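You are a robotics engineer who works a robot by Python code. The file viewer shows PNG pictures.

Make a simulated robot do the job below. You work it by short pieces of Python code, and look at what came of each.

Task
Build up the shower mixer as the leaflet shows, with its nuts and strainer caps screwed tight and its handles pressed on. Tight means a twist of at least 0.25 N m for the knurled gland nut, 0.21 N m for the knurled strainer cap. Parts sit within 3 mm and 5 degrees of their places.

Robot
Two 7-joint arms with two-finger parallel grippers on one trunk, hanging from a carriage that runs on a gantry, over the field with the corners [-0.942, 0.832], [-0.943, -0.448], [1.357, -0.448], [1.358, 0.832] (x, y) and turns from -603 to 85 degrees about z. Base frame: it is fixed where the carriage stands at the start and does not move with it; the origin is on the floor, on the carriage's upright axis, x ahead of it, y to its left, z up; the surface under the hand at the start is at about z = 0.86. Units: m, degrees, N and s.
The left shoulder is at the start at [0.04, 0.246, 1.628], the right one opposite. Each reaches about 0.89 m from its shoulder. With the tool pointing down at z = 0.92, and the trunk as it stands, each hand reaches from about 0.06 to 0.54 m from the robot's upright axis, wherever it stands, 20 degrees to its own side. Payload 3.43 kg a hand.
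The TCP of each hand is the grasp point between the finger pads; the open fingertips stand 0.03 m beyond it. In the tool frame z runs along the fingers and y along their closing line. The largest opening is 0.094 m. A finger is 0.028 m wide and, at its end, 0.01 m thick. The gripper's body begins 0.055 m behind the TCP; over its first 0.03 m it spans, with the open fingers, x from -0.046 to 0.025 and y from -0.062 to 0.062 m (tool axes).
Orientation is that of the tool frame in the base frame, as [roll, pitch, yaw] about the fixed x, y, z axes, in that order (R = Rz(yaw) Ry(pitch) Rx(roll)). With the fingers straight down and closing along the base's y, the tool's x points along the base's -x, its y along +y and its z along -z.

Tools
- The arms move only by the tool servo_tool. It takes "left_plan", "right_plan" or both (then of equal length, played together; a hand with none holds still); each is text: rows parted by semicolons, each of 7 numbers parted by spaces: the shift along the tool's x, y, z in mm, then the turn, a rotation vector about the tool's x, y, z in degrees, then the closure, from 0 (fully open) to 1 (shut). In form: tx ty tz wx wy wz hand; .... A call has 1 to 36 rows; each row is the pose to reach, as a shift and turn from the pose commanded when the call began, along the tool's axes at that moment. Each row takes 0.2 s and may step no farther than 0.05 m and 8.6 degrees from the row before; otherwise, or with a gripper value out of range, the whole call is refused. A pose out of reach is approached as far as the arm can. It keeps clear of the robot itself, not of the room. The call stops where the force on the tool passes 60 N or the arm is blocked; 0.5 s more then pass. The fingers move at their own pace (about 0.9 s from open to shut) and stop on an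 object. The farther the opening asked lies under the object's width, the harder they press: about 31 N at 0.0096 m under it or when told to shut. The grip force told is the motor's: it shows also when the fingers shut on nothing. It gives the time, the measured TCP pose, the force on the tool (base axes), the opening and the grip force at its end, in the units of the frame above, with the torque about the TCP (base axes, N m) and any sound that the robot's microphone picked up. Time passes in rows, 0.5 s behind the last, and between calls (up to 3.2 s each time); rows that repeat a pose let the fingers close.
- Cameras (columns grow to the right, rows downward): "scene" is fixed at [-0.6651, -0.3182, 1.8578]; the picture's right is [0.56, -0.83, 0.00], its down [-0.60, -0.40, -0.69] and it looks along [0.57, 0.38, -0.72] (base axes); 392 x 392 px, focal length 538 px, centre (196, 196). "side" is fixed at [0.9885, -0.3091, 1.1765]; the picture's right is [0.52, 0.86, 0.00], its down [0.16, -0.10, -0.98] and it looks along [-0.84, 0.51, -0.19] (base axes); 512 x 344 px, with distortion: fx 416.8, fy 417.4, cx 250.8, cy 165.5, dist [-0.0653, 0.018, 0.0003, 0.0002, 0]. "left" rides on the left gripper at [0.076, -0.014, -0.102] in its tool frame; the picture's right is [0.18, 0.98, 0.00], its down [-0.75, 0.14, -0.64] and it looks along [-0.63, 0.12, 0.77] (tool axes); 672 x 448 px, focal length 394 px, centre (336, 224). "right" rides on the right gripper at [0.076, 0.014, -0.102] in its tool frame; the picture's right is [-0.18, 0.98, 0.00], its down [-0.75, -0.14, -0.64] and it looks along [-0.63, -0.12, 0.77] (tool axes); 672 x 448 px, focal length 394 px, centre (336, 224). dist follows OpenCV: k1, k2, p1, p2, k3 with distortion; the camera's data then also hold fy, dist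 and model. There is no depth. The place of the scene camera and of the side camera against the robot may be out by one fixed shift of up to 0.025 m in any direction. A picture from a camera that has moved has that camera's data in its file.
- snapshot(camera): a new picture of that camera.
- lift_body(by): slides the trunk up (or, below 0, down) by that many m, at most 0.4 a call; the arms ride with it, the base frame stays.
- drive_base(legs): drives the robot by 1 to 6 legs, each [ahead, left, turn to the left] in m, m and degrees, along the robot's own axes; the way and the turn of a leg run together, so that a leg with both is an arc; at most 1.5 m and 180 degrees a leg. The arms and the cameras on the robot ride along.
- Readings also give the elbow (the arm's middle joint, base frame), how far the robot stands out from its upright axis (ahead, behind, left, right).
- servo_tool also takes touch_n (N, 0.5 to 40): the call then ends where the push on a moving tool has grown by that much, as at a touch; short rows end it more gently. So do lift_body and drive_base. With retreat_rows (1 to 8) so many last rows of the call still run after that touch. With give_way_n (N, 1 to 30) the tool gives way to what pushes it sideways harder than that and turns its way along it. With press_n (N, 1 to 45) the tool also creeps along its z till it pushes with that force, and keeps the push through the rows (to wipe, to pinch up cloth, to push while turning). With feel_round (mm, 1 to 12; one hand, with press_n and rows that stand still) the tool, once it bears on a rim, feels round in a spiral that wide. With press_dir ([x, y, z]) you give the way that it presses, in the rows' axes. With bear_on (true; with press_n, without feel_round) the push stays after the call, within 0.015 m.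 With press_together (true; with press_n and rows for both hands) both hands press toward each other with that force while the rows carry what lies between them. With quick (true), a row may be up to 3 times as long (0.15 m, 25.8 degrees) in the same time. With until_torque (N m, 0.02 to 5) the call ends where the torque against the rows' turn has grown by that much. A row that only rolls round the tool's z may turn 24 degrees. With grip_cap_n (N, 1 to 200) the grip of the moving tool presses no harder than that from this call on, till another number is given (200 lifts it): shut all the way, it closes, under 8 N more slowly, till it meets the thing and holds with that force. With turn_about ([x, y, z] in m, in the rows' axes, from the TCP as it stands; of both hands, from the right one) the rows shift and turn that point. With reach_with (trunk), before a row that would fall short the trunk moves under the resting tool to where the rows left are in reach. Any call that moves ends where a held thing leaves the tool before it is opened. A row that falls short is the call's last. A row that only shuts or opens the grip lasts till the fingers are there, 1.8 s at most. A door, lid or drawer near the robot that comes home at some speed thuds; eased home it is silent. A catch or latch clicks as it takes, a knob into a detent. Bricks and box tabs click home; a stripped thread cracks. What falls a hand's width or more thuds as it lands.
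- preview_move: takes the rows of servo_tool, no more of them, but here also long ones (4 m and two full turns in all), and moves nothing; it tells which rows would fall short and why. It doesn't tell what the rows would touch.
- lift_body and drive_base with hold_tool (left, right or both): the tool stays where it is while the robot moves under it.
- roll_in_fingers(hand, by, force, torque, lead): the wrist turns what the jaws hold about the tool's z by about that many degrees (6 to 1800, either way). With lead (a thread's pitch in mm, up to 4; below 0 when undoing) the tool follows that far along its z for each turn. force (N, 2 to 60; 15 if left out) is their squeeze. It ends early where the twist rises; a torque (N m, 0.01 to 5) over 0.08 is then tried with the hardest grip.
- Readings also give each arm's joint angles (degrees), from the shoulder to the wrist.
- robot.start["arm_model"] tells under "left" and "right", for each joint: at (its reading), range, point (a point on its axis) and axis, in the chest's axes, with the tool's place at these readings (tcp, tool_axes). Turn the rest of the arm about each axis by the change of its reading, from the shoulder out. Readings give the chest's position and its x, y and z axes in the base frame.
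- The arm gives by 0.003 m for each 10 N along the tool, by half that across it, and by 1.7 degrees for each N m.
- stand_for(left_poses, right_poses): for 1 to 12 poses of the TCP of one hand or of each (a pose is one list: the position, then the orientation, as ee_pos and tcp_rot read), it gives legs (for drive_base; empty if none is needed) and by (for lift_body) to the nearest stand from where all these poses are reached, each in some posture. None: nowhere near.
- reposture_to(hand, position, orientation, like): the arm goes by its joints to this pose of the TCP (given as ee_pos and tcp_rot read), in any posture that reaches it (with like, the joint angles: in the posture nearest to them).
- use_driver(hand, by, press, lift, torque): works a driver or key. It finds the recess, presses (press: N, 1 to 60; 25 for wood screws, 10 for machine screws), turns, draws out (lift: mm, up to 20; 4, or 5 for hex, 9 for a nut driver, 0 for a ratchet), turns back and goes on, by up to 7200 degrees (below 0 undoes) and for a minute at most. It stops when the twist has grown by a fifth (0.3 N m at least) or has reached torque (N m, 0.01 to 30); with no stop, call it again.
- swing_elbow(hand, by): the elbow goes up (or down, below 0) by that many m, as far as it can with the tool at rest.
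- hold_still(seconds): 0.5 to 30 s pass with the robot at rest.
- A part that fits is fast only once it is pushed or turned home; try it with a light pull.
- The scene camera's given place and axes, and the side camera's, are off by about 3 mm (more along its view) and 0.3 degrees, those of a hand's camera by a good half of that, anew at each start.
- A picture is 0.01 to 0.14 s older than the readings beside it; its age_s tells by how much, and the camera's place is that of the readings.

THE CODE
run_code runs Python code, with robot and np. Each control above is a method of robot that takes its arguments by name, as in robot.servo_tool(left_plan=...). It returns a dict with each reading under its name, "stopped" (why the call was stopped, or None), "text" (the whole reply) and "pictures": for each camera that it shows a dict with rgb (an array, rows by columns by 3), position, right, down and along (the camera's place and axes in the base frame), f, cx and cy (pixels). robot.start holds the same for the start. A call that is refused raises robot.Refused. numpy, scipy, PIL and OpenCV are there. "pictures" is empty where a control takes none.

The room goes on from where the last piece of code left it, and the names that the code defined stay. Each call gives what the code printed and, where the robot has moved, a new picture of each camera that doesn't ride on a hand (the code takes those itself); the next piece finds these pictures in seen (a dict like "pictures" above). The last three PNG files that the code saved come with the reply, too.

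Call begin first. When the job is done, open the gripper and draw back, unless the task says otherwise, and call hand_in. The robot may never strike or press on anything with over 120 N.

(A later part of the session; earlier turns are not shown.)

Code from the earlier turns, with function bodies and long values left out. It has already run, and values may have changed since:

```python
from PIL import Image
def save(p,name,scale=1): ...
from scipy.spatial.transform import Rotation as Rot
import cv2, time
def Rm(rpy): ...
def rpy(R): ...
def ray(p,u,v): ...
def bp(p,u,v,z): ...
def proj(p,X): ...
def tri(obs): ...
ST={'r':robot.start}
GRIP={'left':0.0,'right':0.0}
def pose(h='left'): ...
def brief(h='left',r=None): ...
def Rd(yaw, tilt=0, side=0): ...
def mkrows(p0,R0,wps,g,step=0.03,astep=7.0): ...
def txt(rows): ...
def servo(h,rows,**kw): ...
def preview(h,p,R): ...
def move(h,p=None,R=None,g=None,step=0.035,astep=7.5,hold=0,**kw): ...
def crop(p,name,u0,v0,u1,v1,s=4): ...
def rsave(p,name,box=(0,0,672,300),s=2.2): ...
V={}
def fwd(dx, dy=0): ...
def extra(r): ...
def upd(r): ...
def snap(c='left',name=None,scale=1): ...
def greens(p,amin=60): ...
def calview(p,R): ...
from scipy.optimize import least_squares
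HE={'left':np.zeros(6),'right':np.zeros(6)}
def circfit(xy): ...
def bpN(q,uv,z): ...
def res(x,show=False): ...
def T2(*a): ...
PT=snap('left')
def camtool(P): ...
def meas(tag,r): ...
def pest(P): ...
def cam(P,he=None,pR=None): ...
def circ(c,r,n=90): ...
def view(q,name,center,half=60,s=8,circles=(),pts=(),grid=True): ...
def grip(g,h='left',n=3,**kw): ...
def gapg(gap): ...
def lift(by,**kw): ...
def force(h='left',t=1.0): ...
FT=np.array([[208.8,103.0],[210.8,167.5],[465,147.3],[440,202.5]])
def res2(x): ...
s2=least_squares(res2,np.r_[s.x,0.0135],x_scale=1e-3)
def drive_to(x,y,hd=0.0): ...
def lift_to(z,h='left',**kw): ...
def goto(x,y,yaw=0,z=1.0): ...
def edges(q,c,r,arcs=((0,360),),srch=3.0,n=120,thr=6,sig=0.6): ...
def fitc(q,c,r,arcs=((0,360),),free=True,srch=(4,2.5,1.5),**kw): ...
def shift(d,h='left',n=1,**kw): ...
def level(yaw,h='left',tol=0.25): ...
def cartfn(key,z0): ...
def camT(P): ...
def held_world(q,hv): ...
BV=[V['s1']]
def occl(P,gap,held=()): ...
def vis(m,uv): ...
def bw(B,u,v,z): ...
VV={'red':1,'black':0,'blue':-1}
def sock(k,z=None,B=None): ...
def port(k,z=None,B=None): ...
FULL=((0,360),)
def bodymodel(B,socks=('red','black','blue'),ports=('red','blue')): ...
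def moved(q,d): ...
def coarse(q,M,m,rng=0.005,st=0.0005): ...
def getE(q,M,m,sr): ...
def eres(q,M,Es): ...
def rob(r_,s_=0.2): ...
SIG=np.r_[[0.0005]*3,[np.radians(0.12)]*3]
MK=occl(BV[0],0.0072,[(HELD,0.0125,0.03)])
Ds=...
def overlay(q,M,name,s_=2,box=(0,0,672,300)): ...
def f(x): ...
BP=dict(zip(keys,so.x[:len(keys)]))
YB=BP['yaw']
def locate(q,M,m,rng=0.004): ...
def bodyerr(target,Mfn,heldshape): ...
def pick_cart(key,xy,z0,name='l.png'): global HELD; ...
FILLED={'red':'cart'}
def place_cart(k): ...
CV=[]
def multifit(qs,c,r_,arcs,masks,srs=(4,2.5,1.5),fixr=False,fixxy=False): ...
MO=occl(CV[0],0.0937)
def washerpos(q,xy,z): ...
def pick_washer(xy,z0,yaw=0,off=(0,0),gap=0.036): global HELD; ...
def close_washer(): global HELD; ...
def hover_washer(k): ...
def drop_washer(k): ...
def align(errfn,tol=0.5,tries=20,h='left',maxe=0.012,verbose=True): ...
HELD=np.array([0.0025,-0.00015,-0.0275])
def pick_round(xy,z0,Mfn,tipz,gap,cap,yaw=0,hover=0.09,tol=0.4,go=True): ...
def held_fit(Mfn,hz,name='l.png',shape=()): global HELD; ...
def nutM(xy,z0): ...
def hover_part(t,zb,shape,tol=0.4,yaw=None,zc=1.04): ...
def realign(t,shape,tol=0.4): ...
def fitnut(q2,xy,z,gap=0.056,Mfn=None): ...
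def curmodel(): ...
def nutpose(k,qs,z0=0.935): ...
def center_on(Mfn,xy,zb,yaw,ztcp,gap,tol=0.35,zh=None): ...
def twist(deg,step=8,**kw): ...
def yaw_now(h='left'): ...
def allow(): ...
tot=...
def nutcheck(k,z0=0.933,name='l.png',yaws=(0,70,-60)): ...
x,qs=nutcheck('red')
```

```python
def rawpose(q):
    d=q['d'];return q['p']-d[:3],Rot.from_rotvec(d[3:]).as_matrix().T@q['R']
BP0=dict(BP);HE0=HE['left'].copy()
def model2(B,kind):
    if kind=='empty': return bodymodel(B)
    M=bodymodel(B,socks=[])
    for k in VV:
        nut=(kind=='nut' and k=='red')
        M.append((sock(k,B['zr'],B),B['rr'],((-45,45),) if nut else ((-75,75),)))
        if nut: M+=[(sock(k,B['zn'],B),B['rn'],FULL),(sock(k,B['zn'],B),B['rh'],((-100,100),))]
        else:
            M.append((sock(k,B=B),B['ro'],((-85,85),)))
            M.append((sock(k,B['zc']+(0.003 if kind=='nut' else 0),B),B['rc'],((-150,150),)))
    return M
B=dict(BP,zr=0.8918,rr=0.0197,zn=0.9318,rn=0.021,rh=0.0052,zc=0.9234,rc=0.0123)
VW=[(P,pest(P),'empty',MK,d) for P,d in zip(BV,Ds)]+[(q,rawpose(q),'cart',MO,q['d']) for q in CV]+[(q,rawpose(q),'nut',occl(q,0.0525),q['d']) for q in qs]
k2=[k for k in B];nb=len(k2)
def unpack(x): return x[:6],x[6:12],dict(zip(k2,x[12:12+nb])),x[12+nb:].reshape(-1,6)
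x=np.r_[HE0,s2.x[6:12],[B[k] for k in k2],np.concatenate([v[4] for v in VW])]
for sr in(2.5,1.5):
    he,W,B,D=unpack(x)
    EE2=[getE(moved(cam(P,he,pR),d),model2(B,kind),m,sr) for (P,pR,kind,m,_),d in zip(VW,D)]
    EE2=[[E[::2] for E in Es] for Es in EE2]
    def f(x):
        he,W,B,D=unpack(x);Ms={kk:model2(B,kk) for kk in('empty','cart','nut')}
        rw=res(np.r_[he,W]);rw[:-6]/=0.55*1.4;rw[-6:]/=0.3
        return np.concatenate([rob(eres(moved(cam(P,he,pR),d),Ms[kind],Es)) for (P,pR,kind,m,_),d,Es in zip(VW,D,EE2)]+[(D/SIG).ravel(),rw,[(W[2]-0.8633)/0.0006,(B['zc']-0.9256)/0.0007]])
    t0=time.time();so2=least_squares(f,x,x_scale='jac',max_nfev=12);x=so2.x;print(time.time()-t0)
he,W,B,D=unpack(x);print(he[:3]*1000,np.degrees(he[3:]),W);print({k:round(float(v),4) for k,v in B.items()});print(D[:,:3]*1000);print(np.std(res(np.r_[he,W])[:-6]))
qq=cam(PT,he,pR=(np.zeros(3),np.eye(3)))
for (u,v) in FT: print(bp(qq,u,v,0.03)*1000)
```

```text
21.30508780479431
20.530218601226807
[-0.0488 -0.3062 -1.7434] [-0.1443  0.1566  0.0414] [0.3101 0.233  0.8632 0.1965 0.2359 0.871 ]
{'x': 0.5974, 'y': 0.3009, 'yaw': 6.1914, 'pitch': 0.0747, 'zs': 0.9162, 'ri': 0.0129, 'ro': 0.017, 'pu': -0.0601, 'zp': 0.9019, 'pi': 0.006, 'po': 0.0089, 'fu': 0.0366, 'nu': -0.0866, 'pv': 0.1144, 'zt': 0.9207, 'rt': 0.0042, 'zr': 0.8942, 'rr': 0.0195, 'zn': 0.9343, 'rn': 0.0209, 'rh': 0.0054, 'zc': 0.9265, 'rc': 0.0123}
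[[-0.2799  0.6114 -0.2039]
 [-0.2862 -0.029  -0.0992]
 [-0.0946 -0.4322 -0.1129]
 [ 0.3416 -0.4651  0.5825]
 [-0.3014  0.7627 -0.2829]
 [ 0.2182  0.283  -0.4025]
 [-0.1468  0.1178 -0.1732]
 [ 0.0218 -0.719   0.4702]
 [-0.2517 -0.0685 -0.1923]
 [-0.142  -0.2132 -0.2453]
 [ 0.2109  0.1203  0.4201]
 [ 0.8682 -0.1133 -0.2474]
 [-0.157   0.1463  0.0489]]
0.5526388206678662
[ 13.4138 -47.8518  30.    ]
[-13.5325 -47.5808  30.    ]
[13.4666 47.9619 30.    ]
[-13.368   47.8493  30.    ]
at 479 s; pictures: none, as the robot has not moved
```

```python
HE['left']=he.copy();BP=dict(B);YB=BP['yaw'];ZC=BP['zc'];ZST=ZC+0.035
AX={k:sock(k)[:2] for k in VV}
NUTZ={'red':BP['zn']}
def nutM(xy,z0): return [(np.r_[xy,z0+0.024],0.0209,FULL),(np.r_[xy,z0+0.024],0.0053,((-100,100),)),(np.r_[xy,z0],0.0209,((-70,70),))]
def curmodel():
    M=bodymodel(BP,socks=[],ports=[k for k in('red','blue') if 'p'+k not in FILLED])
    for k in VV:
        v=FILLED[k]
        M.append((sock(k,BP['zr']),BP['rr'],((-75,75),) if v not in('nut','tight') else ((-45,45),)))
        if v in('cart','washer'): M.append((sock(k),BP['ro'],((-85,85),)))
        if v=='washer': M.append((np.r_[AX[k],ZC+0.003],0.0123,((-150,150),)))
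        if v=='tight': M+=nutM(AX[k],NUTZ[k]-0.024)[:2]
    return M
def run_nut(k,zb,maxstage=4,ut=0.12):
    tot=0
    r=grip(1.0,n=2,grip_cap_n=22);brief()
    for i in range(maxstage):
        y0=yaw_now();r=twist(80,press_n=4,until_torque=ut);tot+=(y0-yaw_now()+10)%360-10;print('  turned',round(tot),pest(snap('left'))[0],allow())
        if r['stopped']: return True
    return False
move('left',[*AX['red'],1.005],Rd(YB),hold=1)
q2=center_on(nutM,AX['red'],0.9103,YB+80,0.946,0.052,tol=0.45,zh=1.005)
hit=run_nut('red',0.9103);print(hit,force())
```

```text
align [[-0.4, 0.6], [0.1, -0.2]]
(0.074, 172) [0.5892 0.3754 0.9464]
t 491.7 left [0.5888, 0.3762, 0.947] [-180.0, 0.5, -94.0] F [0.4, -0.2, 0.2] M [0.0, 0.33, 0.03] gap 0.0416 gf 18.2 stop None {}
t 494.1 left [0.5888, 0.3762, 0.9466] [179.9, 0.3, -173.7] F [-0.5, -0.7, 3.6] M [0.24, -0.02, 0.01] gap 0.0416 gf 18.0 stop None {}
  turned 80 [0.5889 0.3762 0.9461] [290.0, -150.0]
t 496.4 left [0.5887, 0.3755, 0.9462] [180.0, -0.3, 106.1] F [0.0, 0.4, 2.6] M [-0.11, 0.07, 0.06] gap 0.0416 gf 18.1 stop None {}
  turned 160 [0.5887 0.3758 0.9459] [210.0, -230.0]
t 498.8 left [0.5885, 0.3756, 0.9458] [179.9, -0.2, 26.3] F [-0.3, 0.3, 2.5] M [-0.28, -0.13, 0.06] gap 0.0416 gf 17.9 stop None {}
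  turned 240 [0.5892 0.3757 0.9449] [130.0, -310.0]
t 501.2 left [0.5894, 0.3749, 0.9452] [-179.8, 0.0, -53.8] F [0.4, -1.5, 4.4] M [0.01, 0.01, 0.03] gap 0.0416 gf 18.2 stop None {}
  turned 320 [0.5894 0.3752 0.9449] [50.0, -360.0]
False (array([ 0.3, -2.2,  2.2]), array([ 0.08, -0.19, -0.03]))
at 502 s; pictures: scene, side
```

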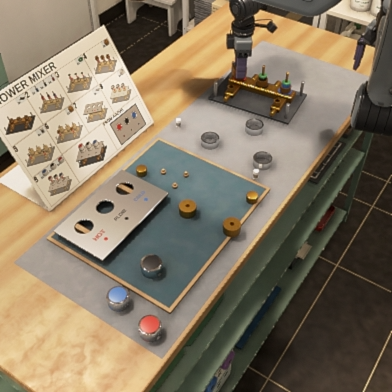

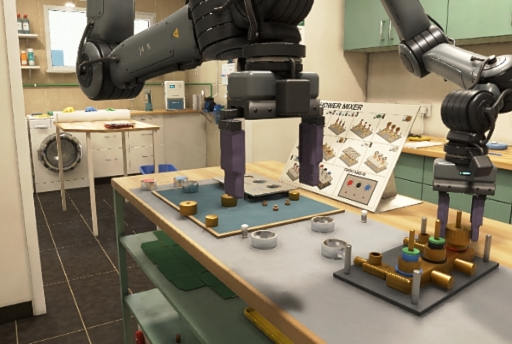

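```python
def rewind(to=None):
    grip(gapg(0.052))
    to=YB+80 if to is None else to
    a=allow();need=((to-yaw_now())%360)
    if need>abs(a[1])+5: need-=360
    while abs(need)>1:
        st=np.clip(need,-170,170);twist(-st,step=18);need-=st
rewind();print(yaw_now(),allow())
q2=center_on(nutM,AX['red'],0.909,YB+80,0.945,0.052,tol=0.45)
hit=run_nut('red',0.909);print(hit,force())
```

```text
t 505.6 left [0.5908, 0.3744, 0.9432] [179.7, -0.3, 116.5] F [-0.6, 1.1, -0.1] M [0.02, 0.01, -0.01] gap 0.0517 gf 0.1 stop None {}
t 507.7 left [0.5891, 0.3741, 0.9438] [-179.9, -0.1, -93.5] F [-0.1, 0.7, 0.4] M [0.02, 0.04, 0.01] gap 0.0517 gf 0.0 stop None {}
86.50000000000001 [360.0, -80.0]
align [[0.5, 0.8], [0.3, -0.8], [-0.3, 0.3]]
(0.079, 179) [0.5896 0.3749 0.945 ]
t 511.1 left [0.5892, 0.3756, 0.9445] [180.0, 0.1, -93.9] F [-1.1, -0.5, 0.4] M [0.11, 0.04, 0.04] gap 0.0418 gf 18.8 stop None {}
t 513.5 left [0.5894, 0.3752, 0.9439] [-180.0, 0.1, -173.7] F [-1.6, 2.5, 3.5] M [-0.18, 0.03, -0.01] gap 0.0418 gf 19.1 stop None {}
  turned 80 [0.5891 0.375  0.9439] [290.0, -160.0]
  >> stopped in row 10 (left hand): the torque grew by the amount asked; the commanded pose is now the measured one
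t 516.6 left [0.5897, 0.3755, 0.9435] [179.9, -0.4, 117.8] F [1.0, -0.8, 0.1] M [0.1, -0.08, 0.09] gap 0.0418 gf 18.9 stop stopped in row 10 (left hand): the torque grew by the amount asked; the commanded pose is now the measured one {}
  turned 148 [0.5895 0.3761 0.9441] [230.0, -230.0]
True (array([-0.8, -1.2,  0.5]), array([ 0.13, -0.3 ,  0.06]))
at 518 s; pictures: scene, side
```

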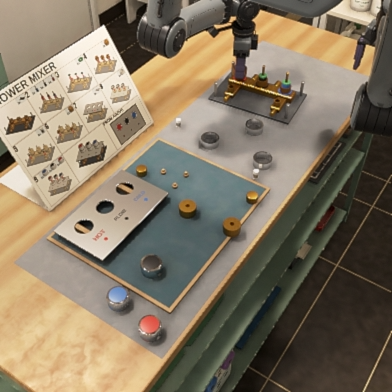

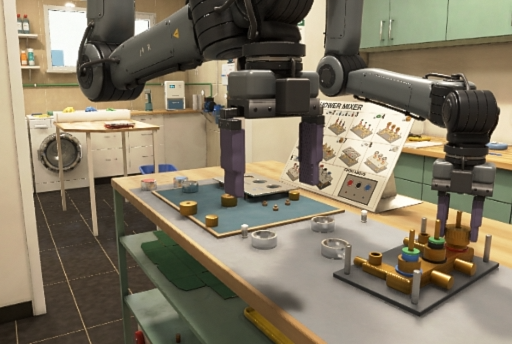

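```python
def tstep(deg,step=1.0,ut=0.12,hold=3):
    n=int(np.ceil(abs(deg)/step));rows=[[0,0,0,0,0,deg*(i+1)/n,GRIP['left']] for i in range(n)];rows+=[rows[-1]]*hold
    r=servo('left',rows,until_torque=ut);print('   yaw %.1f'%yaw_now(),'M',r['left_moment'],'F',r['left_wrist_force'],'gap',r['left_finger_gap'],r['left_gripper_force'],'stop' if r['stopped'] else '');return r
Pa=snap('left')
for i in range(6):
    r=tstep(3)
    if r['left_moment'][2]>0.3: break
print(force())
```

```text
yaw -65.0 M [-0.08, 0.26, 0.05] F [1.3, 0.8, 0.2] gap 0.0418 18.7 
   yaw -68.2 M [0.02, -0.01, 0.1] F [-1.2, -2.5, 0.5] gap 0.0418 18.8 
   yaw -71.0 M [0.13, -0.17, 0.08] F [0.7, -0.7, -0.2] gap 0.0418 18.3 
   yaw -74.1 M [-0.07, 0.28, -0.06] F [1.0, 1.3, -0.1] gap 0.0418 18.5 
  >> stopped in row 2 (left hand): the torque grew by the amount asked; the commanded pose is now the measured one
   yaw -74.3 M [-0.09, 0.36, 0.03] F [-0.3, -0.1, 0.6] gap 0.0418 18.7 stop
  >> stopped in row 3 (left hand): the torque grew by the amount asked; the commanded pose is now the measured one
   yaw -75.6 M [-0.07, -0.15, -0.09] F [-2.0, 1.2, 2.1] gap 0.0418 18.4 stop
(array([-1.3,  0.4,  1.3]), array([-0.04, -0.14, -0.04]))
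at 528 s; pictures: scene, side
```

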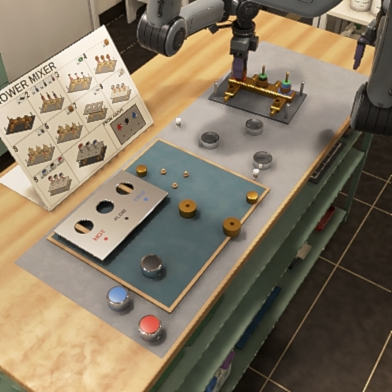

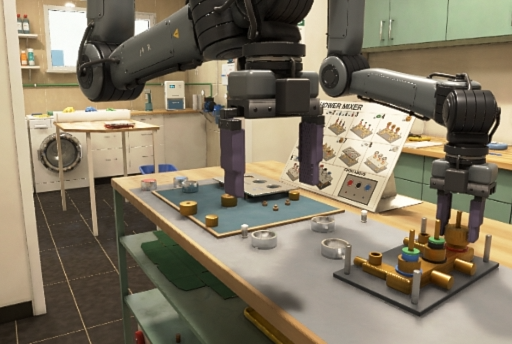

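```python
for i in range(4):
    r=tstep(24,step=2,ut=0.24,hold=0)
    if r['stopped']: break
print(allow())
```

```text
>> stopped in row 10 (left hand): the torque grew by the amount asked; the commanded pose is now the measured one
   yaw -91.6 M [-0.1, -0.13, -0.1] F [-1.8, 1.1, 1.0] gap 0.0418 18.2 stop
[200.0, -260.0]
at 532 s; pictures: scene, side
```

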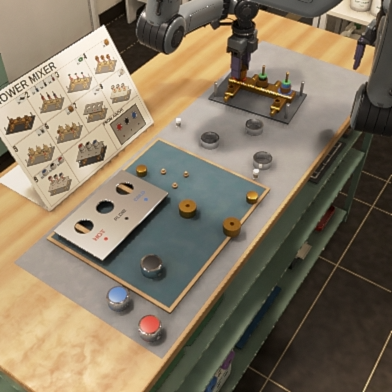

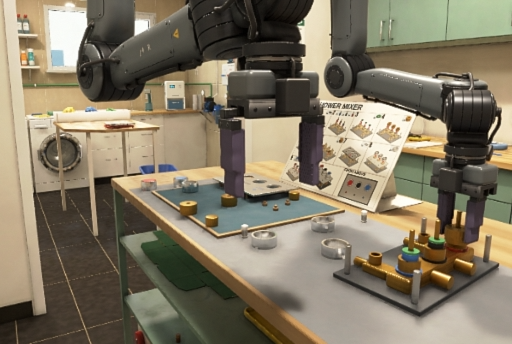

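```python
for i in range(10):
    r=tstep(2,step=1,ut=0.45,hold=2)
    if r['left_moment'][2]>0.30 or r['stopped']: break
overlay(cam(snap('left')),curmodel(),'l.png')
```

```text
yaw -92.8 M [0.04, 0.31, 0.05] F [1.5, 2.1, -0.6] gap 0.0418 19.3 
   yaw -95.0 M [-0.08, 0.0, 0.03] F [-0.8, 1.1, 3.0] gap 0.0418 18.0 
   yaw -96.9 M [-0.02, -0.33, 0.01] F [-0.7, 0.0, 0.5] gap 0.0418 19.0 
   yaw -99.1 M [0.09, 0.21, 0.11] F [2.0, -0.9, 1.1] gap 0.0418 18.8 
   yaw -100.9 M [0.05, -0.21, 0.16] F [0.9, -1.0, 0.2] gap 0.0418 18.6 
   yaw -103.2 M [0.14, 0.14, 0.14] F [0.0, -1.6, 3.2] gap 0.0418 17.7 
   yaw -104.9 M [-0.05, -0.27, 0.09] F [2.4, -2.0, 0.2] gap 0.0418 18.9 
   yaw -107.1 M [0.21, 0.2, 0.12] F [1.8, -0.4, -0.8] gap 0.0418 18.7 
   yaw -108.9 M [0.15, 0.33, 0.09] F [1.2, -1.4, -0.3] gap 0.0418 18.3 
   yaw -110.9 M [-0.17, -0.26, 0.13] F [-0.2, 0.2, -0.2] gap 0.0418 19.4
at 545 s; pictures: scene, side, l.png
```

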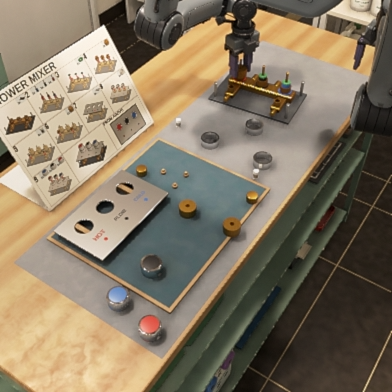

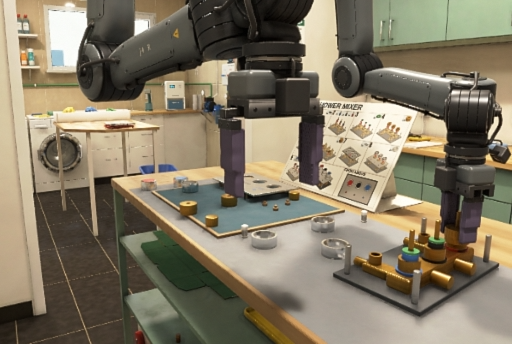

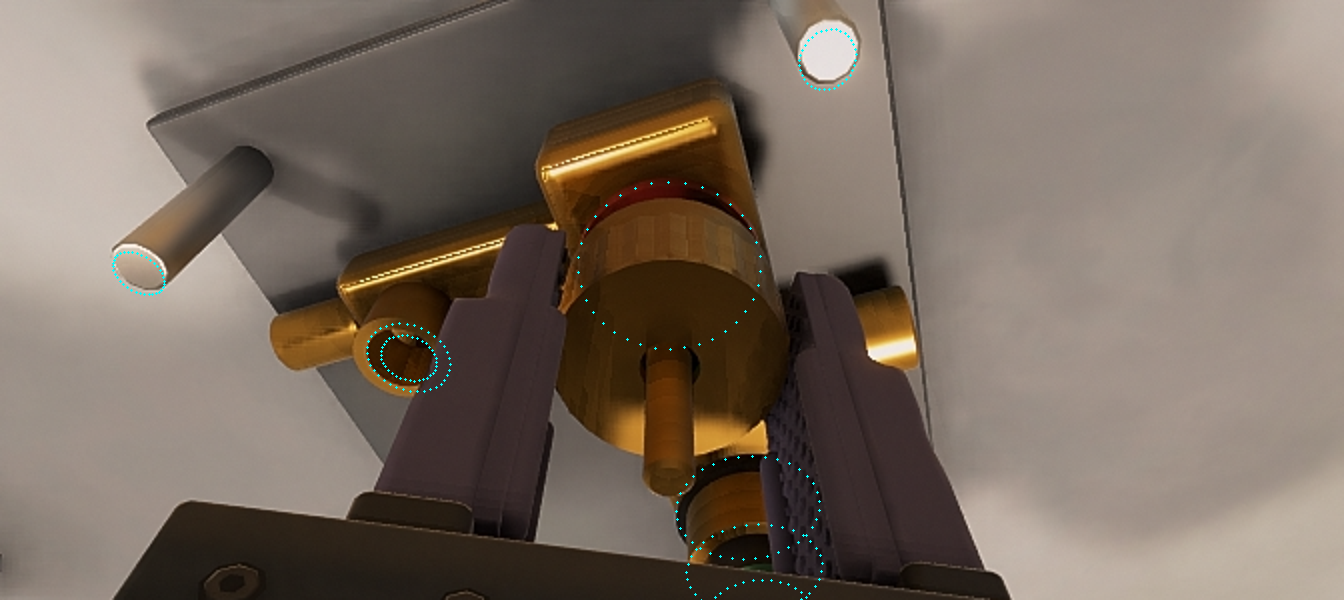

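```python
Pa=snap('left')
for i in range(16):
    r=tstep(4,step=2,ut=0.45,hold=2)
    if r['left_moment'][2]>0.31 or r['stopped']: break
Pb=snap('left');print(allow())
Image.fromarray(np.vstack([overlay(cam(Pa),[],None),overlay(cam(Pb),curmodel(),None)])).save('l.png')
```

```text
yaw -114.9 M [0.04, -0.01, 0.1] F [-2.8, -1.5, 0.7] gap 0.0418 19.0 
   yaw -118.8 M [0.18, 0.19, 0.1] F [-1.1, -1.3, 0.2] gap 0.0415 18.6 
   yaw -122.8 M [0.17, 0.13, 0.11] F [-0.6, 1.9, 0.9] gap 0.0414 19.0 
   yaw -126.8 M [-0.22, -0.16, 0.12] F [-1.3, 2.2, 0.4] gap 0.0414 19.3 
   yaw -131.0 M [-0.15, -0.11, 0.18] F [-3.3, -2.3, 5.9] gap 0.0419 18.9 
   yaw -134.5 M [0.12, 0.05, 0.2] F [-2.2, 0.4, 4.3] gap 0.0416 19.1 
   yaw -138.8 M [-0.04, -0.05, 0.15] F [-0.9, 1.5, 2.5] gap 0.0412 17.7 
   yaw -143.0 M [0.12, 0.09, 0.0] F [-0.1, 0.2, 0.3] gap 0.0407 17.8 
   yaw -147.1 M [-0.07, -0.1, -0.01] F [2.8, 0.7, -0.5] gap 0.0396 18.2 
   yaw -151.2 M [-0.22, -0.16, -0.03] F [-0.7, 1.1, -1.1] gap 0.0387 17.7 
  >> stopped in row 3 (left hand): the torque grew by the amount asked; the commanded pose is now the measured one
   yaw -153.8 M [0.2, 0.09, -0.07] F [-1.7, 1.2, 0.2] gap 0.0387 17.9 stop
[130.0, -320.0]
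at 559 s; pictures: scene, side, l.png
```

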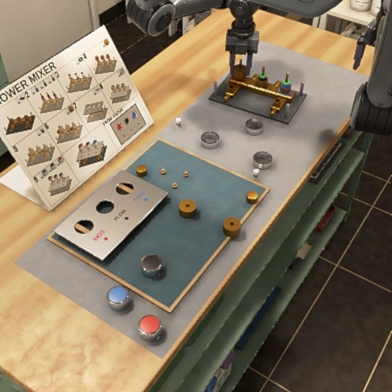

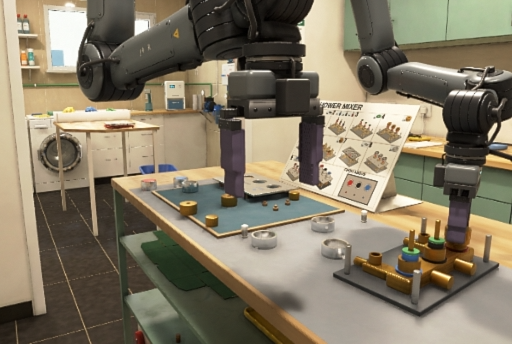

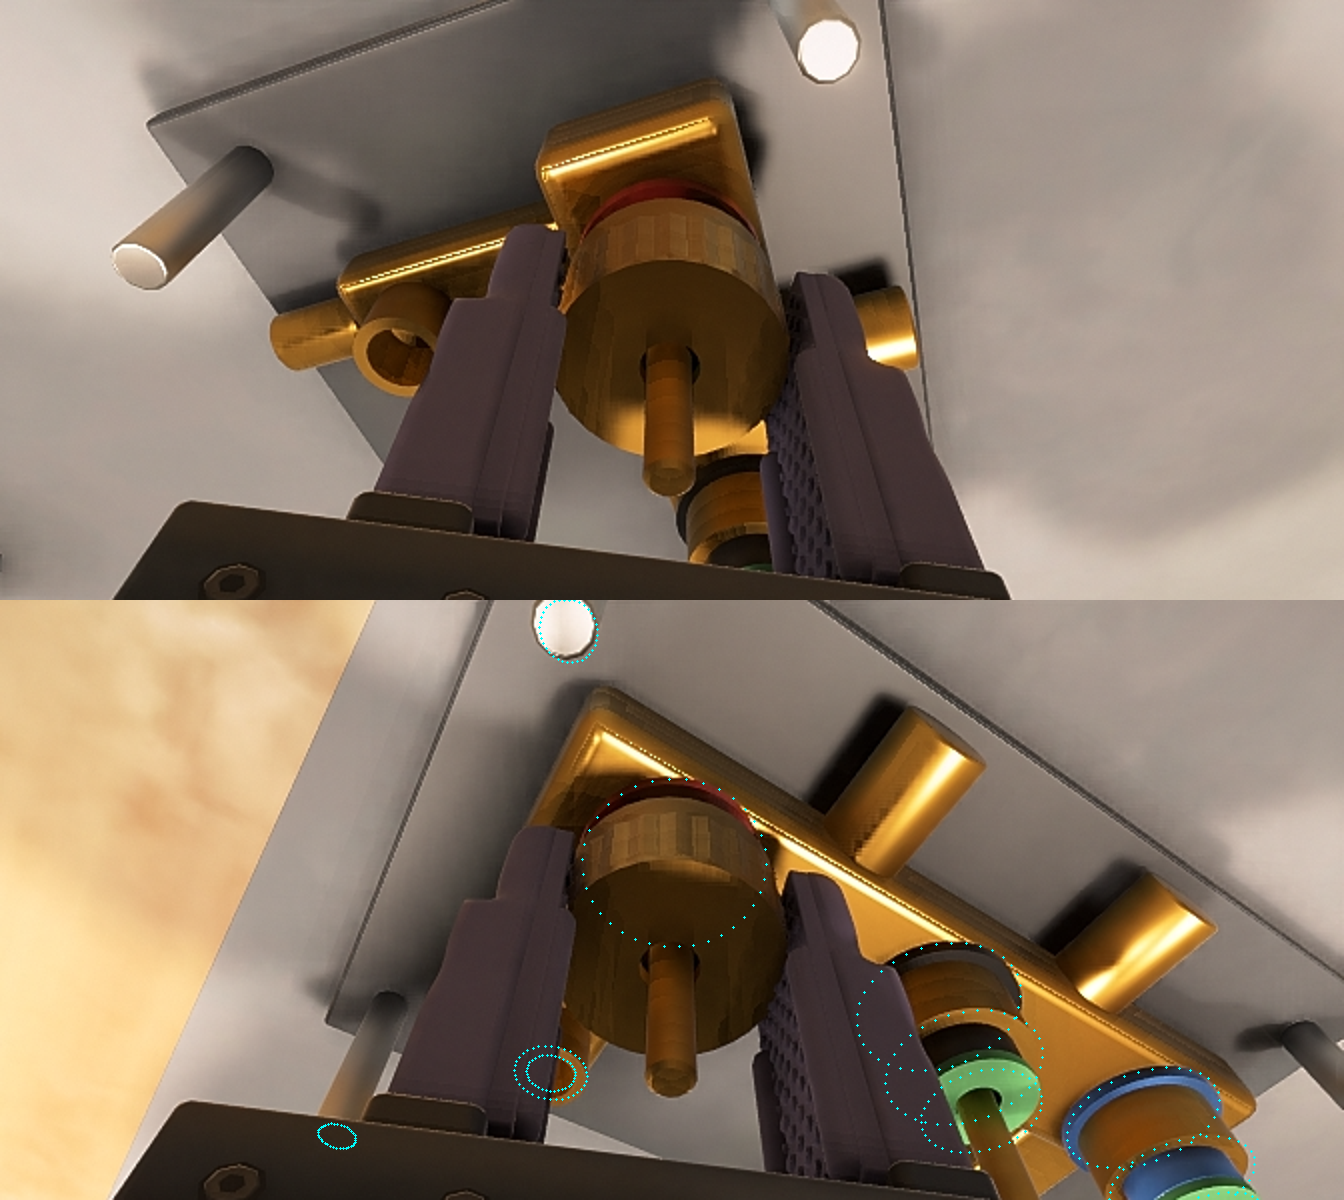

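```python
grip(1.0,n=2,grip_cap_n=200);brief()
for i in range(8):
    r=tstep(1.0,step=0.5,ut=0.6,hold=3)
    if r['left_moment'][2]>0.31 or r['stopped']: break
print(force())
```

```text
t 559.2 left [0.5888, 0.3751, 0.9439] [-179.8, 0.2, 26.6] F [-0.8, 2.0, 0.6] M [0.01, -0.02, -0.07] gap 0.0386 gf 31.1 stop None {}
   yaw -154.4 M [-0.36, -0.03, 0.09] F [-1.2, 1.9, 0.1] gap 0.0388 30.5 
   yaw -155.1 M [-0.3, 0.03, 0.09] F [0.2, 2.8, -0.6] gap 0.0388 30.7 
   yaw -156.2 M [0.0, -0.01, 0.16] F [-0.3, 0.8, 0.6] gap 0.0388 30.4 
   yaw -157.3 M [-0.16, -0.05, 0.17] F [1.7, 0.6, 0.5] gap 0.0388 30.5 
   yaw -158.3 M [0.36, 0.04, 0.12] F [-0.4, 0.3, -0.5] gap 0.0388 31.0 
   yaw -159.0 M [-0.46, 0.0, 0.16] F [0.7, 3.8, -2.6] gap 0.0388 30.7 
   yaw -160.2 M [-0.27, 0.02, 0.16] F [-2.6, 2.1, -0.7] gap 0.0388 30.8 
   yaw -161.1 M [-0.21, 0.05, 0.17] F [-1.3, -1.6, 0.4] gap 0.0388 31.0 
(array([-0.4, -1.7,  0.6]), array([-0.01, -0.09,  0.1 ]))
at 570 s; pictures: scene, side
```

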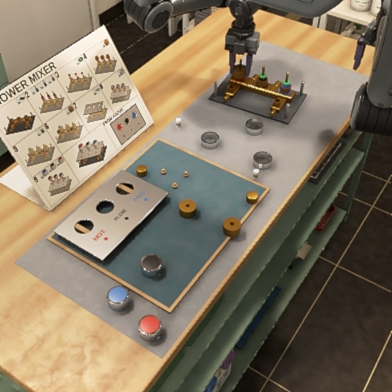

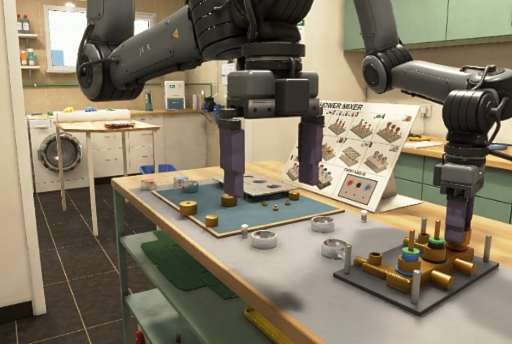

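```python
for i in range(18):
    r=tstep(5,step=1.25,ut=0.6,hold=2)
    if r['left_moment'][2]>0.31 or r['stopped']: break
print(allow())
overlay(cam(snap('left')),curmodel(),'l.png')
```

```text
yaw -166.2 M [-0.29, 0.0, 0.16] F [-0.8, -0.2, -2.3] gap 0.0388 30.5 
   yaw -170.9 M [0.01, -0.01, 0.24] F [0.9, -0.1, 0.3] gap 0.0388 30.6 
   yaw -176.0 M [0.28, -0.03, 0.2] F [2.2, 1.1, -0.1] gap 0.0388 30.7 
   yaw 178.9 M [-0.12, -0.02, 0.3] F [0.8, 0.9, -0.1] gap 0.0388 30.5 
   yaw 174.0 M [-0.16, -0.01, 0.28] F [0.8, 0.2, -0.8] gap 0.0388 30.6 
   yaw 169.2 M [-0.05, -0.05, 0.33] F [-1.8, -0.1, 0.3] gap 0.0388 30.4 
[100.0, -360.0]
at 582 s; pictures: scene, side, l.png
```

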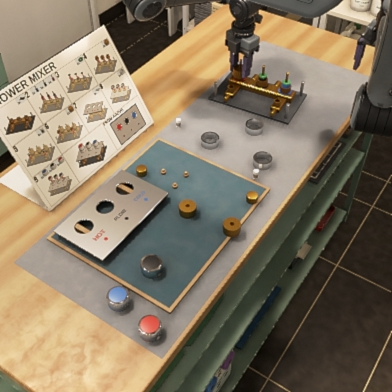

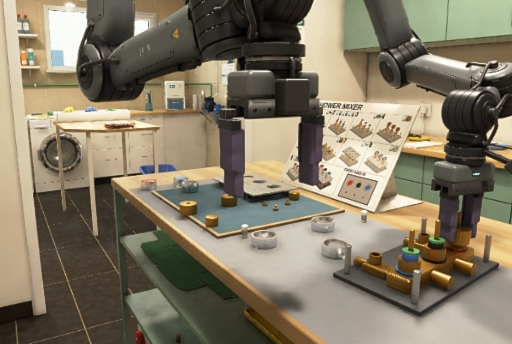

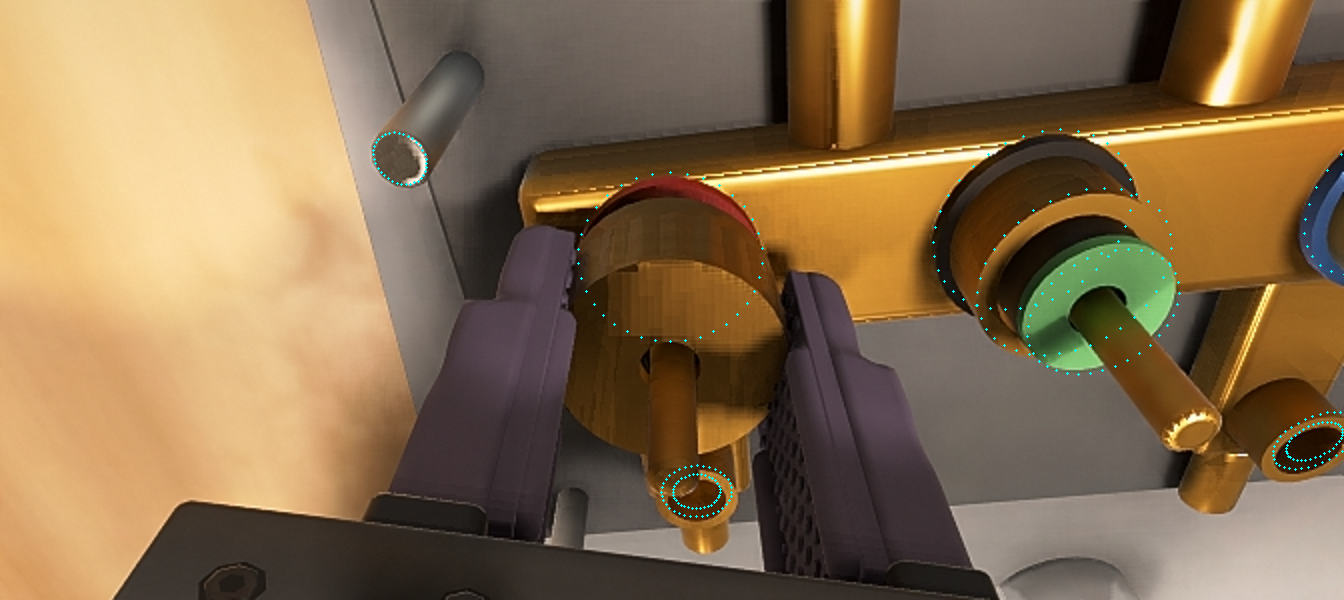

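```python
r=tstep(4,step=1.0,ut=0.6,hold=3)
grip(gapg(0.052));brief()
twist(-170,step=18)
print(yaw_now(),allow())
x,qs=nutcheck('red',0.9315)
NUTZ['red']=x[2];FILLED['red']='tight'
```

```text
yaw 164.9 M [0.08, -0.06, 0.32] F [0.7, 1.3, 0.2] gap 0.0388 30.6 
t 585.8 left [0.5881, 0.3758, 0.9441] [180.0, 0.2, -15.8] F [-0.1, 0.2, -0.6] M [-0.01, 0.0, -0.04] gap 0.0527 gf 0.0 stop None {}
t 588.3 left [0.5885, 0.3758, 0.9463] [180.0, 0.0, 154.7] F [0.5, -0.7, -0.2] M [-0.01, 0.01, 0.0] gap 0.0527 gf 0.1 stop None {}
-25.300000000000015 [260.0, -200.0]
(0.083, 287) [-0.5563  0.1688  0.0632]
(0.145, 127) [-0.0248  0.2513 -0.2891]
(0.171, 205) [-0.1322  0.3883 -0.2017]
nut [0.5894 0.3752 0.9321 0.021 ] 404 [0.5894 0.3752 0.9162]
at 597 s; pictures: scene, side, l.png
```

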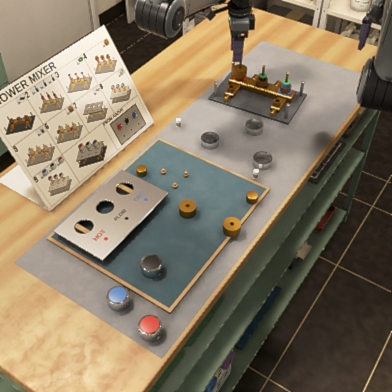

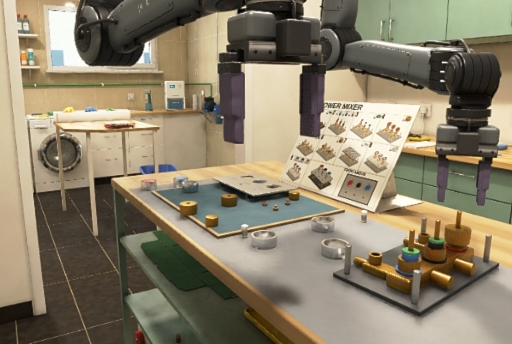

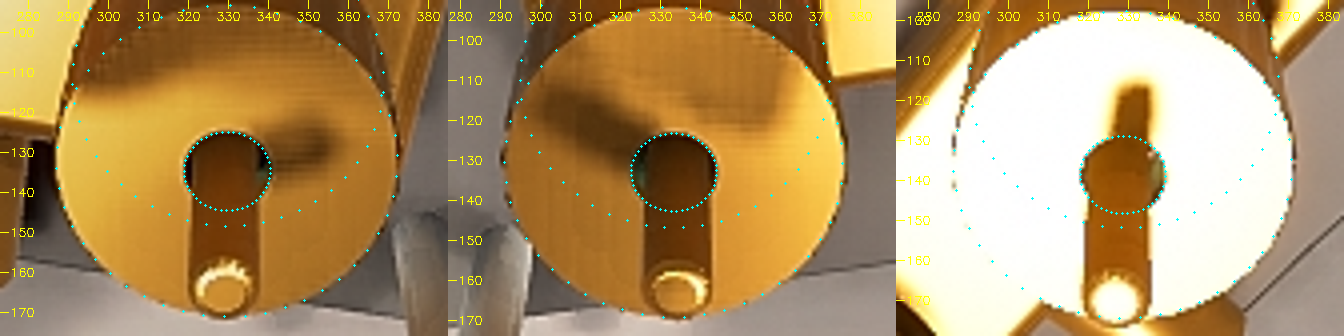

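```python
n1=bp(cam(V['a4']),838/2,427/2,0.892);n2=bp(cam(V['a4']),529/2,408/2,0.892);print(n1,n2)
hz=pick_round(n1[:2],0.868,nutM,0.006,0.06,20);print(hz)
held_fit(nutM,hz,'l3.png')
if np.linalg.norm(HELD[:2])<0.002:
    q2=hover_part(AX['black'],ZST+0.003,(0.021,0.024),tol=0.35,zc=1.045)
```

```text
[0.0609 0.2069 0.892 ] [0.0721 0.0881 0.892 ]
found [0.0594 0.2059]
align [[-3.4, -2.1], [-0.1, 0.2]]
(0.059, 223) [-0.3516  0.1751 -1.634 ]
t 613.6 left [0.0601, 0.2058, 0.9023] [179.9, 0.1, 179.9] F [-0.9, 0.2, 0.1] M [-0.03, 0.0, -0.01] gap 0.0398 gf 18.0 stop None {}
t 614.6 left [0.0604, 0.2066, 0.9336] [179.9, 0.0, 179.9] F [0.1, -0.2, -0.8] M [-0.01, 0.03, 0.01] gap 0.0398 gf 18.0 stop None {}
-0.03610465072269342
held [ -0.0979  -0.0395 -34.3069] (0.092, 139) [ 0.01   -0.0149 -0.    ]
align [[0.8, 0.4], [-0.7, 0.8], [-0.7, -0.7], [0.2, 0.1]]
[-0.2391 -0.013   0.0745] (0.103, 525) [0.5972 0.3008 0.9651] [0.5974 0.3009]
at 624 s; pictures: scene, side, l3.png, l.png
```

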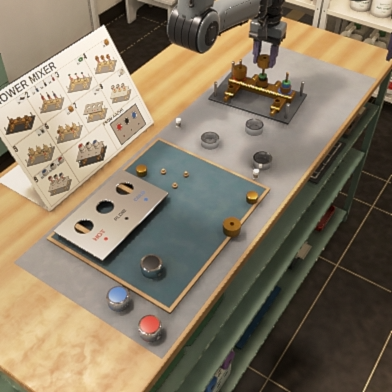

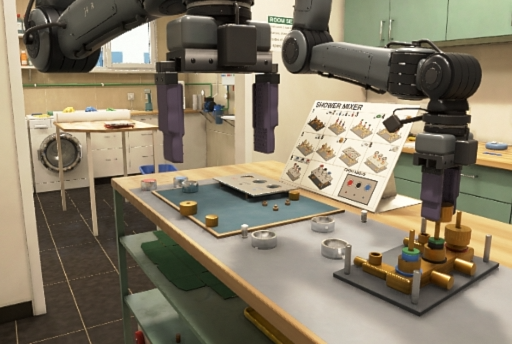

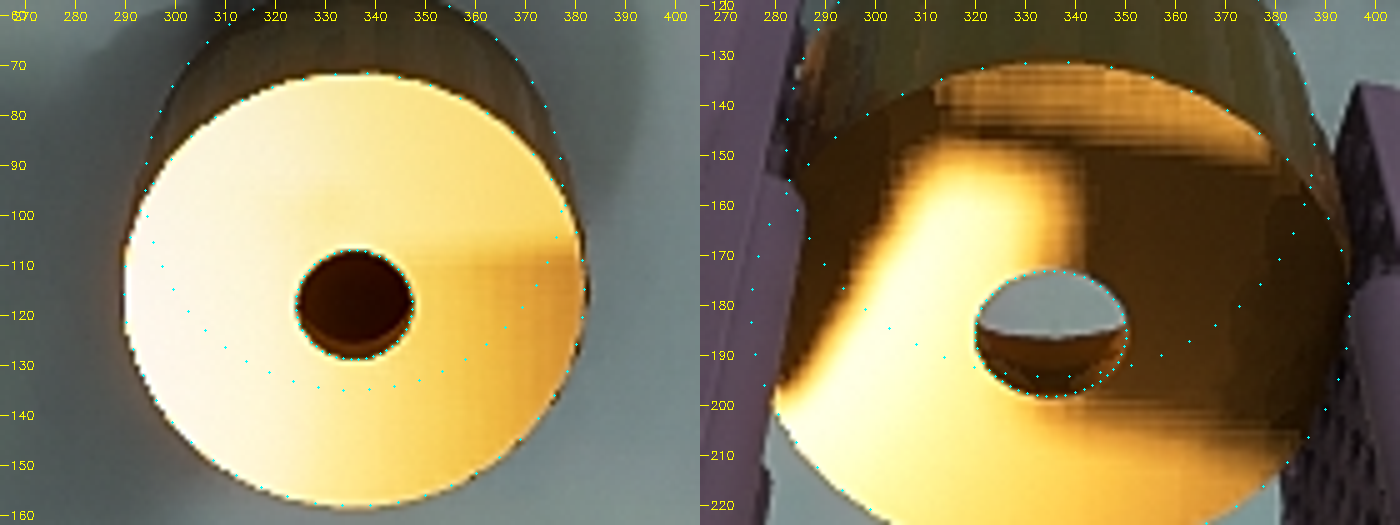

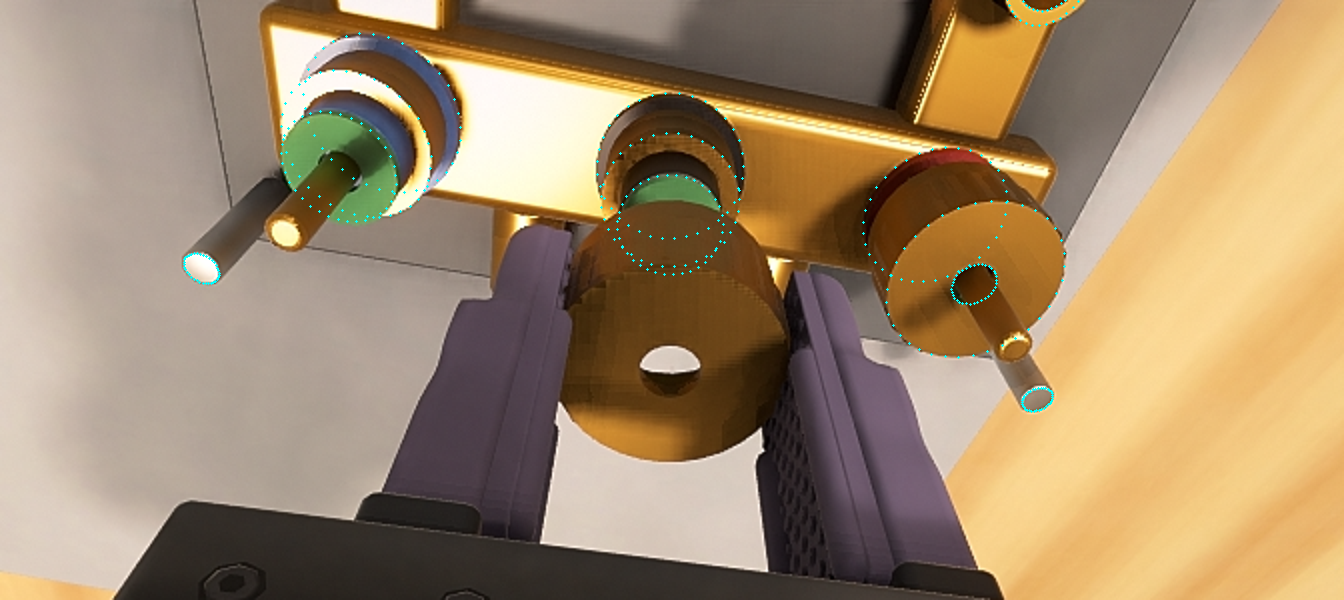

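```python
def lower_nut(k):
    r=lift(-0.032,touch_n=3);brief()
    q=cam(snap('left'));print(held_world(q,HELD));im1=view(q,None,held_world(q,HELD)+[0,0,0.016],half=80,s=4);im2=im1
    if not r['stopped']:
        r=lift(-0.028,touch_n=2.5);brief()
        q=cam(snap('left'));print(held_world(q,HELD));im2=view(q,None,held_world(q,HELD)+[0,0,0.016],half=80,s=4)
    Image.fromarray(np.hstack([im1,im2])).save('l.png')
    return held_world(q,HELD)[2]
zb=lower_nut('black')
```

```text
t 627.1 left [0.5981, 0.3001, 0.9678] [180.0, 0.0, -174.0] F [0.0, 0.2, -0.4] M [0.0, -0.01, -0.01] gap 0.0398 gf 18.4 stop None {}
[0.5971 0.3005 0.9333]
  >> stopped: the force on the tool changed by as much as was asked; the commanded pose is now the measured one
t 628.9 left [0.5957, 0.3014, 0.9475] [179.9, 0.1, -174.0] F [2.0, 3.3, -9.7] M [0.03, -0.01, 0.0] gap 0.0387 gf 15.0 stop the force on the tool changed by as much as was asked; the commanded pose is now the measured one {}
[0.5957 0.3011 0.914 ]
at 629 s; pictures: scene, side, l.png
```

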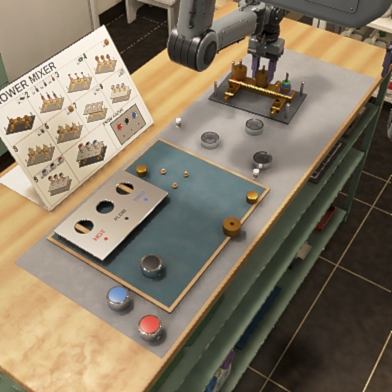

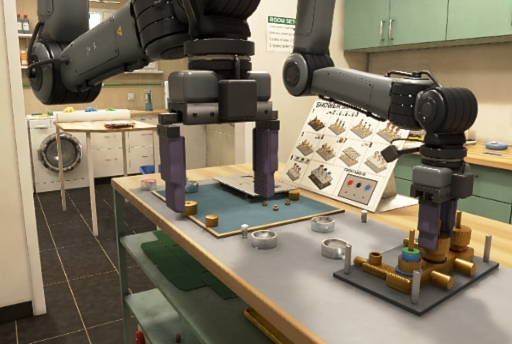

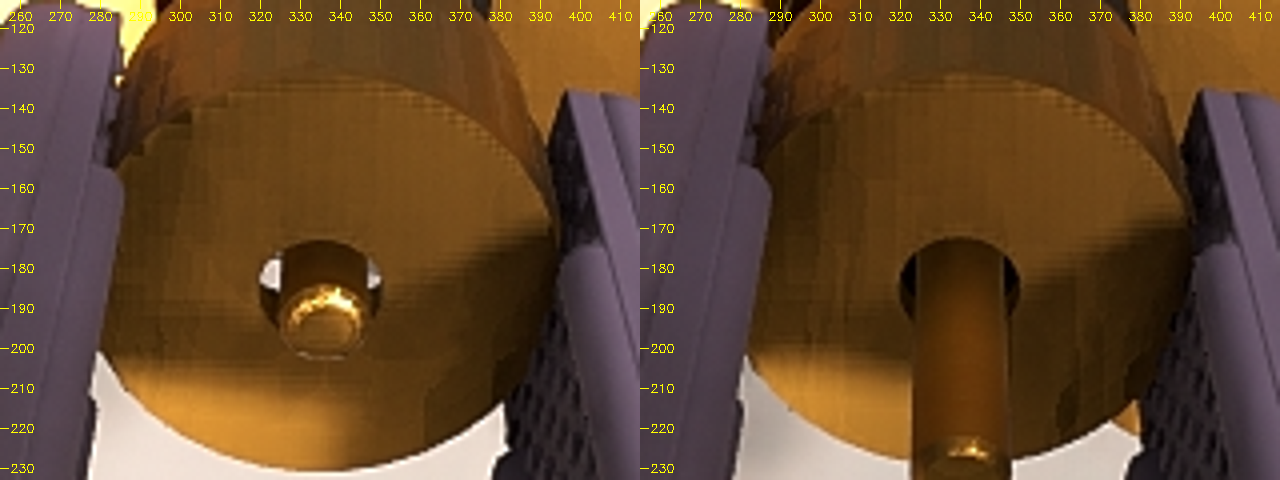

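```python
def rewind(gap,to=None):
    grip(gapg(gap))
    to=YB+80 if to is None else to
    a=allow();need=((to-yaw_now()+20)%360)-20
    if a is not None and need>abs(a[1])+25: need-=360
    while abs(need)>1:
        st=np.clip(need,-170,170);n=int(np.ceil(abs(st)/18));servo('left',[[0,0,0,0,0,-st*(i+1)/n,GRIP['left']] for i in range(n)]);need-=st
def stroke(maxdeg=320,ut=0.2,stage=80):
    tot=0
    grip(1.0,n=2,grip_cap_n=200)
    while tot<maxdeg-5:
        y0=yaw_now();dg=min(stage,maxdeg-tot);n=int(np.ceil(dg/8))
        r=servo('left',[[0,0,0,0,0,dg*(i+1)/n,1] for i in range(n)],press_n=4,until_torque=ut)
        tot+=(y0-yaw_now()+10)%360-10
        print('  turned',round(tot),r['left_ee_pos'],'M',r['left_moment'],'F',r['left_wrist_force'],r['left_finger_gap'],allow())
        if r['stopped'] or r['left_moment'][2]>0.13: return tot,True
    return tot,False
FILLED['black']='nut';k='black';T=0;zb=0.9128
for s_ in range(3):
    rewind(0.052)
    center_on(nutM,AX[k],zb-T/360*0.0015,YB+80,0.9475-T/360*0.0015,0.052,tol=0.45)
    t_,hit=stroke();T+=t_;print('total',T,hit)
    if hit: break
overlay(cam(snap('left')),curmodel(),'l.png')
```

```text
align [[0.0, 0.7], [-0.9, 0.3], [-0.0, -0.1]]
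(0.103, 193) [0.5975 0.3009 0.9482]
  turned 80 [0.5964, 0.3007, 0.9479] M [-0.08, 0.03, 0.03] F [-1.4, 1.3, 6.1] 0.0405 [300.0, -190.0]
  turned 160 [0.5966, 0.301, 0.9476] M [0.03, -0.01, 0.04] F [-0.8, 0.9, 3.2] 0.0405 [220.0, -270.0]
  turned 240 [0.5985, 0.3, 0.9472] M [-0.23, -0.16, 0.04] F [-1.5, 0.2, 3.7] 0.0403 [140.0, -350.0]
  turned 320 [0.5984, 0.2996, 0.9468] M [-0.12, 0.18, 0.05] F [0.4, -1.0, 3.9] 0.0403 [60.0, -360.0]
total 319.8 False
align [[-0.5, -0.3], [0.4, 0.4], [-0.5, -0.1], [0.9, -0.7], [-0.1, -1.1], [-1.0, -0.2], [-0.6, 1.1], [0.3, 0.2]]
(0.095, 190) [0.5971 0.3007 0.9464]
  turned 80 [0.5976, 0.3004, 0.9469] M [-0.04, 0.02, 0.06] F [0.3, 1.7, 5.9] 0.0392 [300.0, -180.0]
  turned 160 [0.5978, 0.301, 0.9467] M [-0.05, 0.1, 0.06] F [1.2, -1.5, 3.7] 0.0391 [220.0, -260.0]
  turned 240 [0.5968, 0.3015, 0.9457] M [-0.01, -0.01, 0.05] F [-2.6, -1.6, 4.6] 0.0386 [140.0, -340.0]
  turned 320 [0.5974, 0.3022, 0.9441] M [0.07, 0.01, 0.06] F [-0.8, -0.4, 4.7] 0.0386 [60.0, -360.0]
total 639.9000000000001 False
align [[-0.7, -0.5], [0.9, -0.4], [0.2, 0.8], [0.2, 0.6], [-0.8, -0.1], [0.1, -1.0], [0.3, 0.8], [0.9, -0.4], [0.3, 0.1]]
(0.098, 187) [0.5971 0.3008 0.9449]
  turned 80 [0.5979, 0.3008, 0.9455] M [0.2, -0.14, -0.03] F [-3.3, -1.6, 3.3] 0.0386 [300.0, -170.0]
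  turned 160 [0.5974, 0.3003, 0.9437] M [-0.27, 0.19, 0.05] F [-2.8, 1.8, 5.3] 0.0386 [220.0, -250.0]
  turned 240 [0.5971, 0.3005, 0.9439] M [0.01, 0.03, 0.06] F [-0.4, -0.1, 7.4] 0.0386 [140.0, -330.0]
  turned 320 [0.5984, 0.3003, 0.9435] M [0.18, 0.22, -0.05] F [0.2, -0.4, 2.7] 0.0386 [60.0, -360.0]
total 959.7 False
at 692 s; pictures: scene, side, l.png
```

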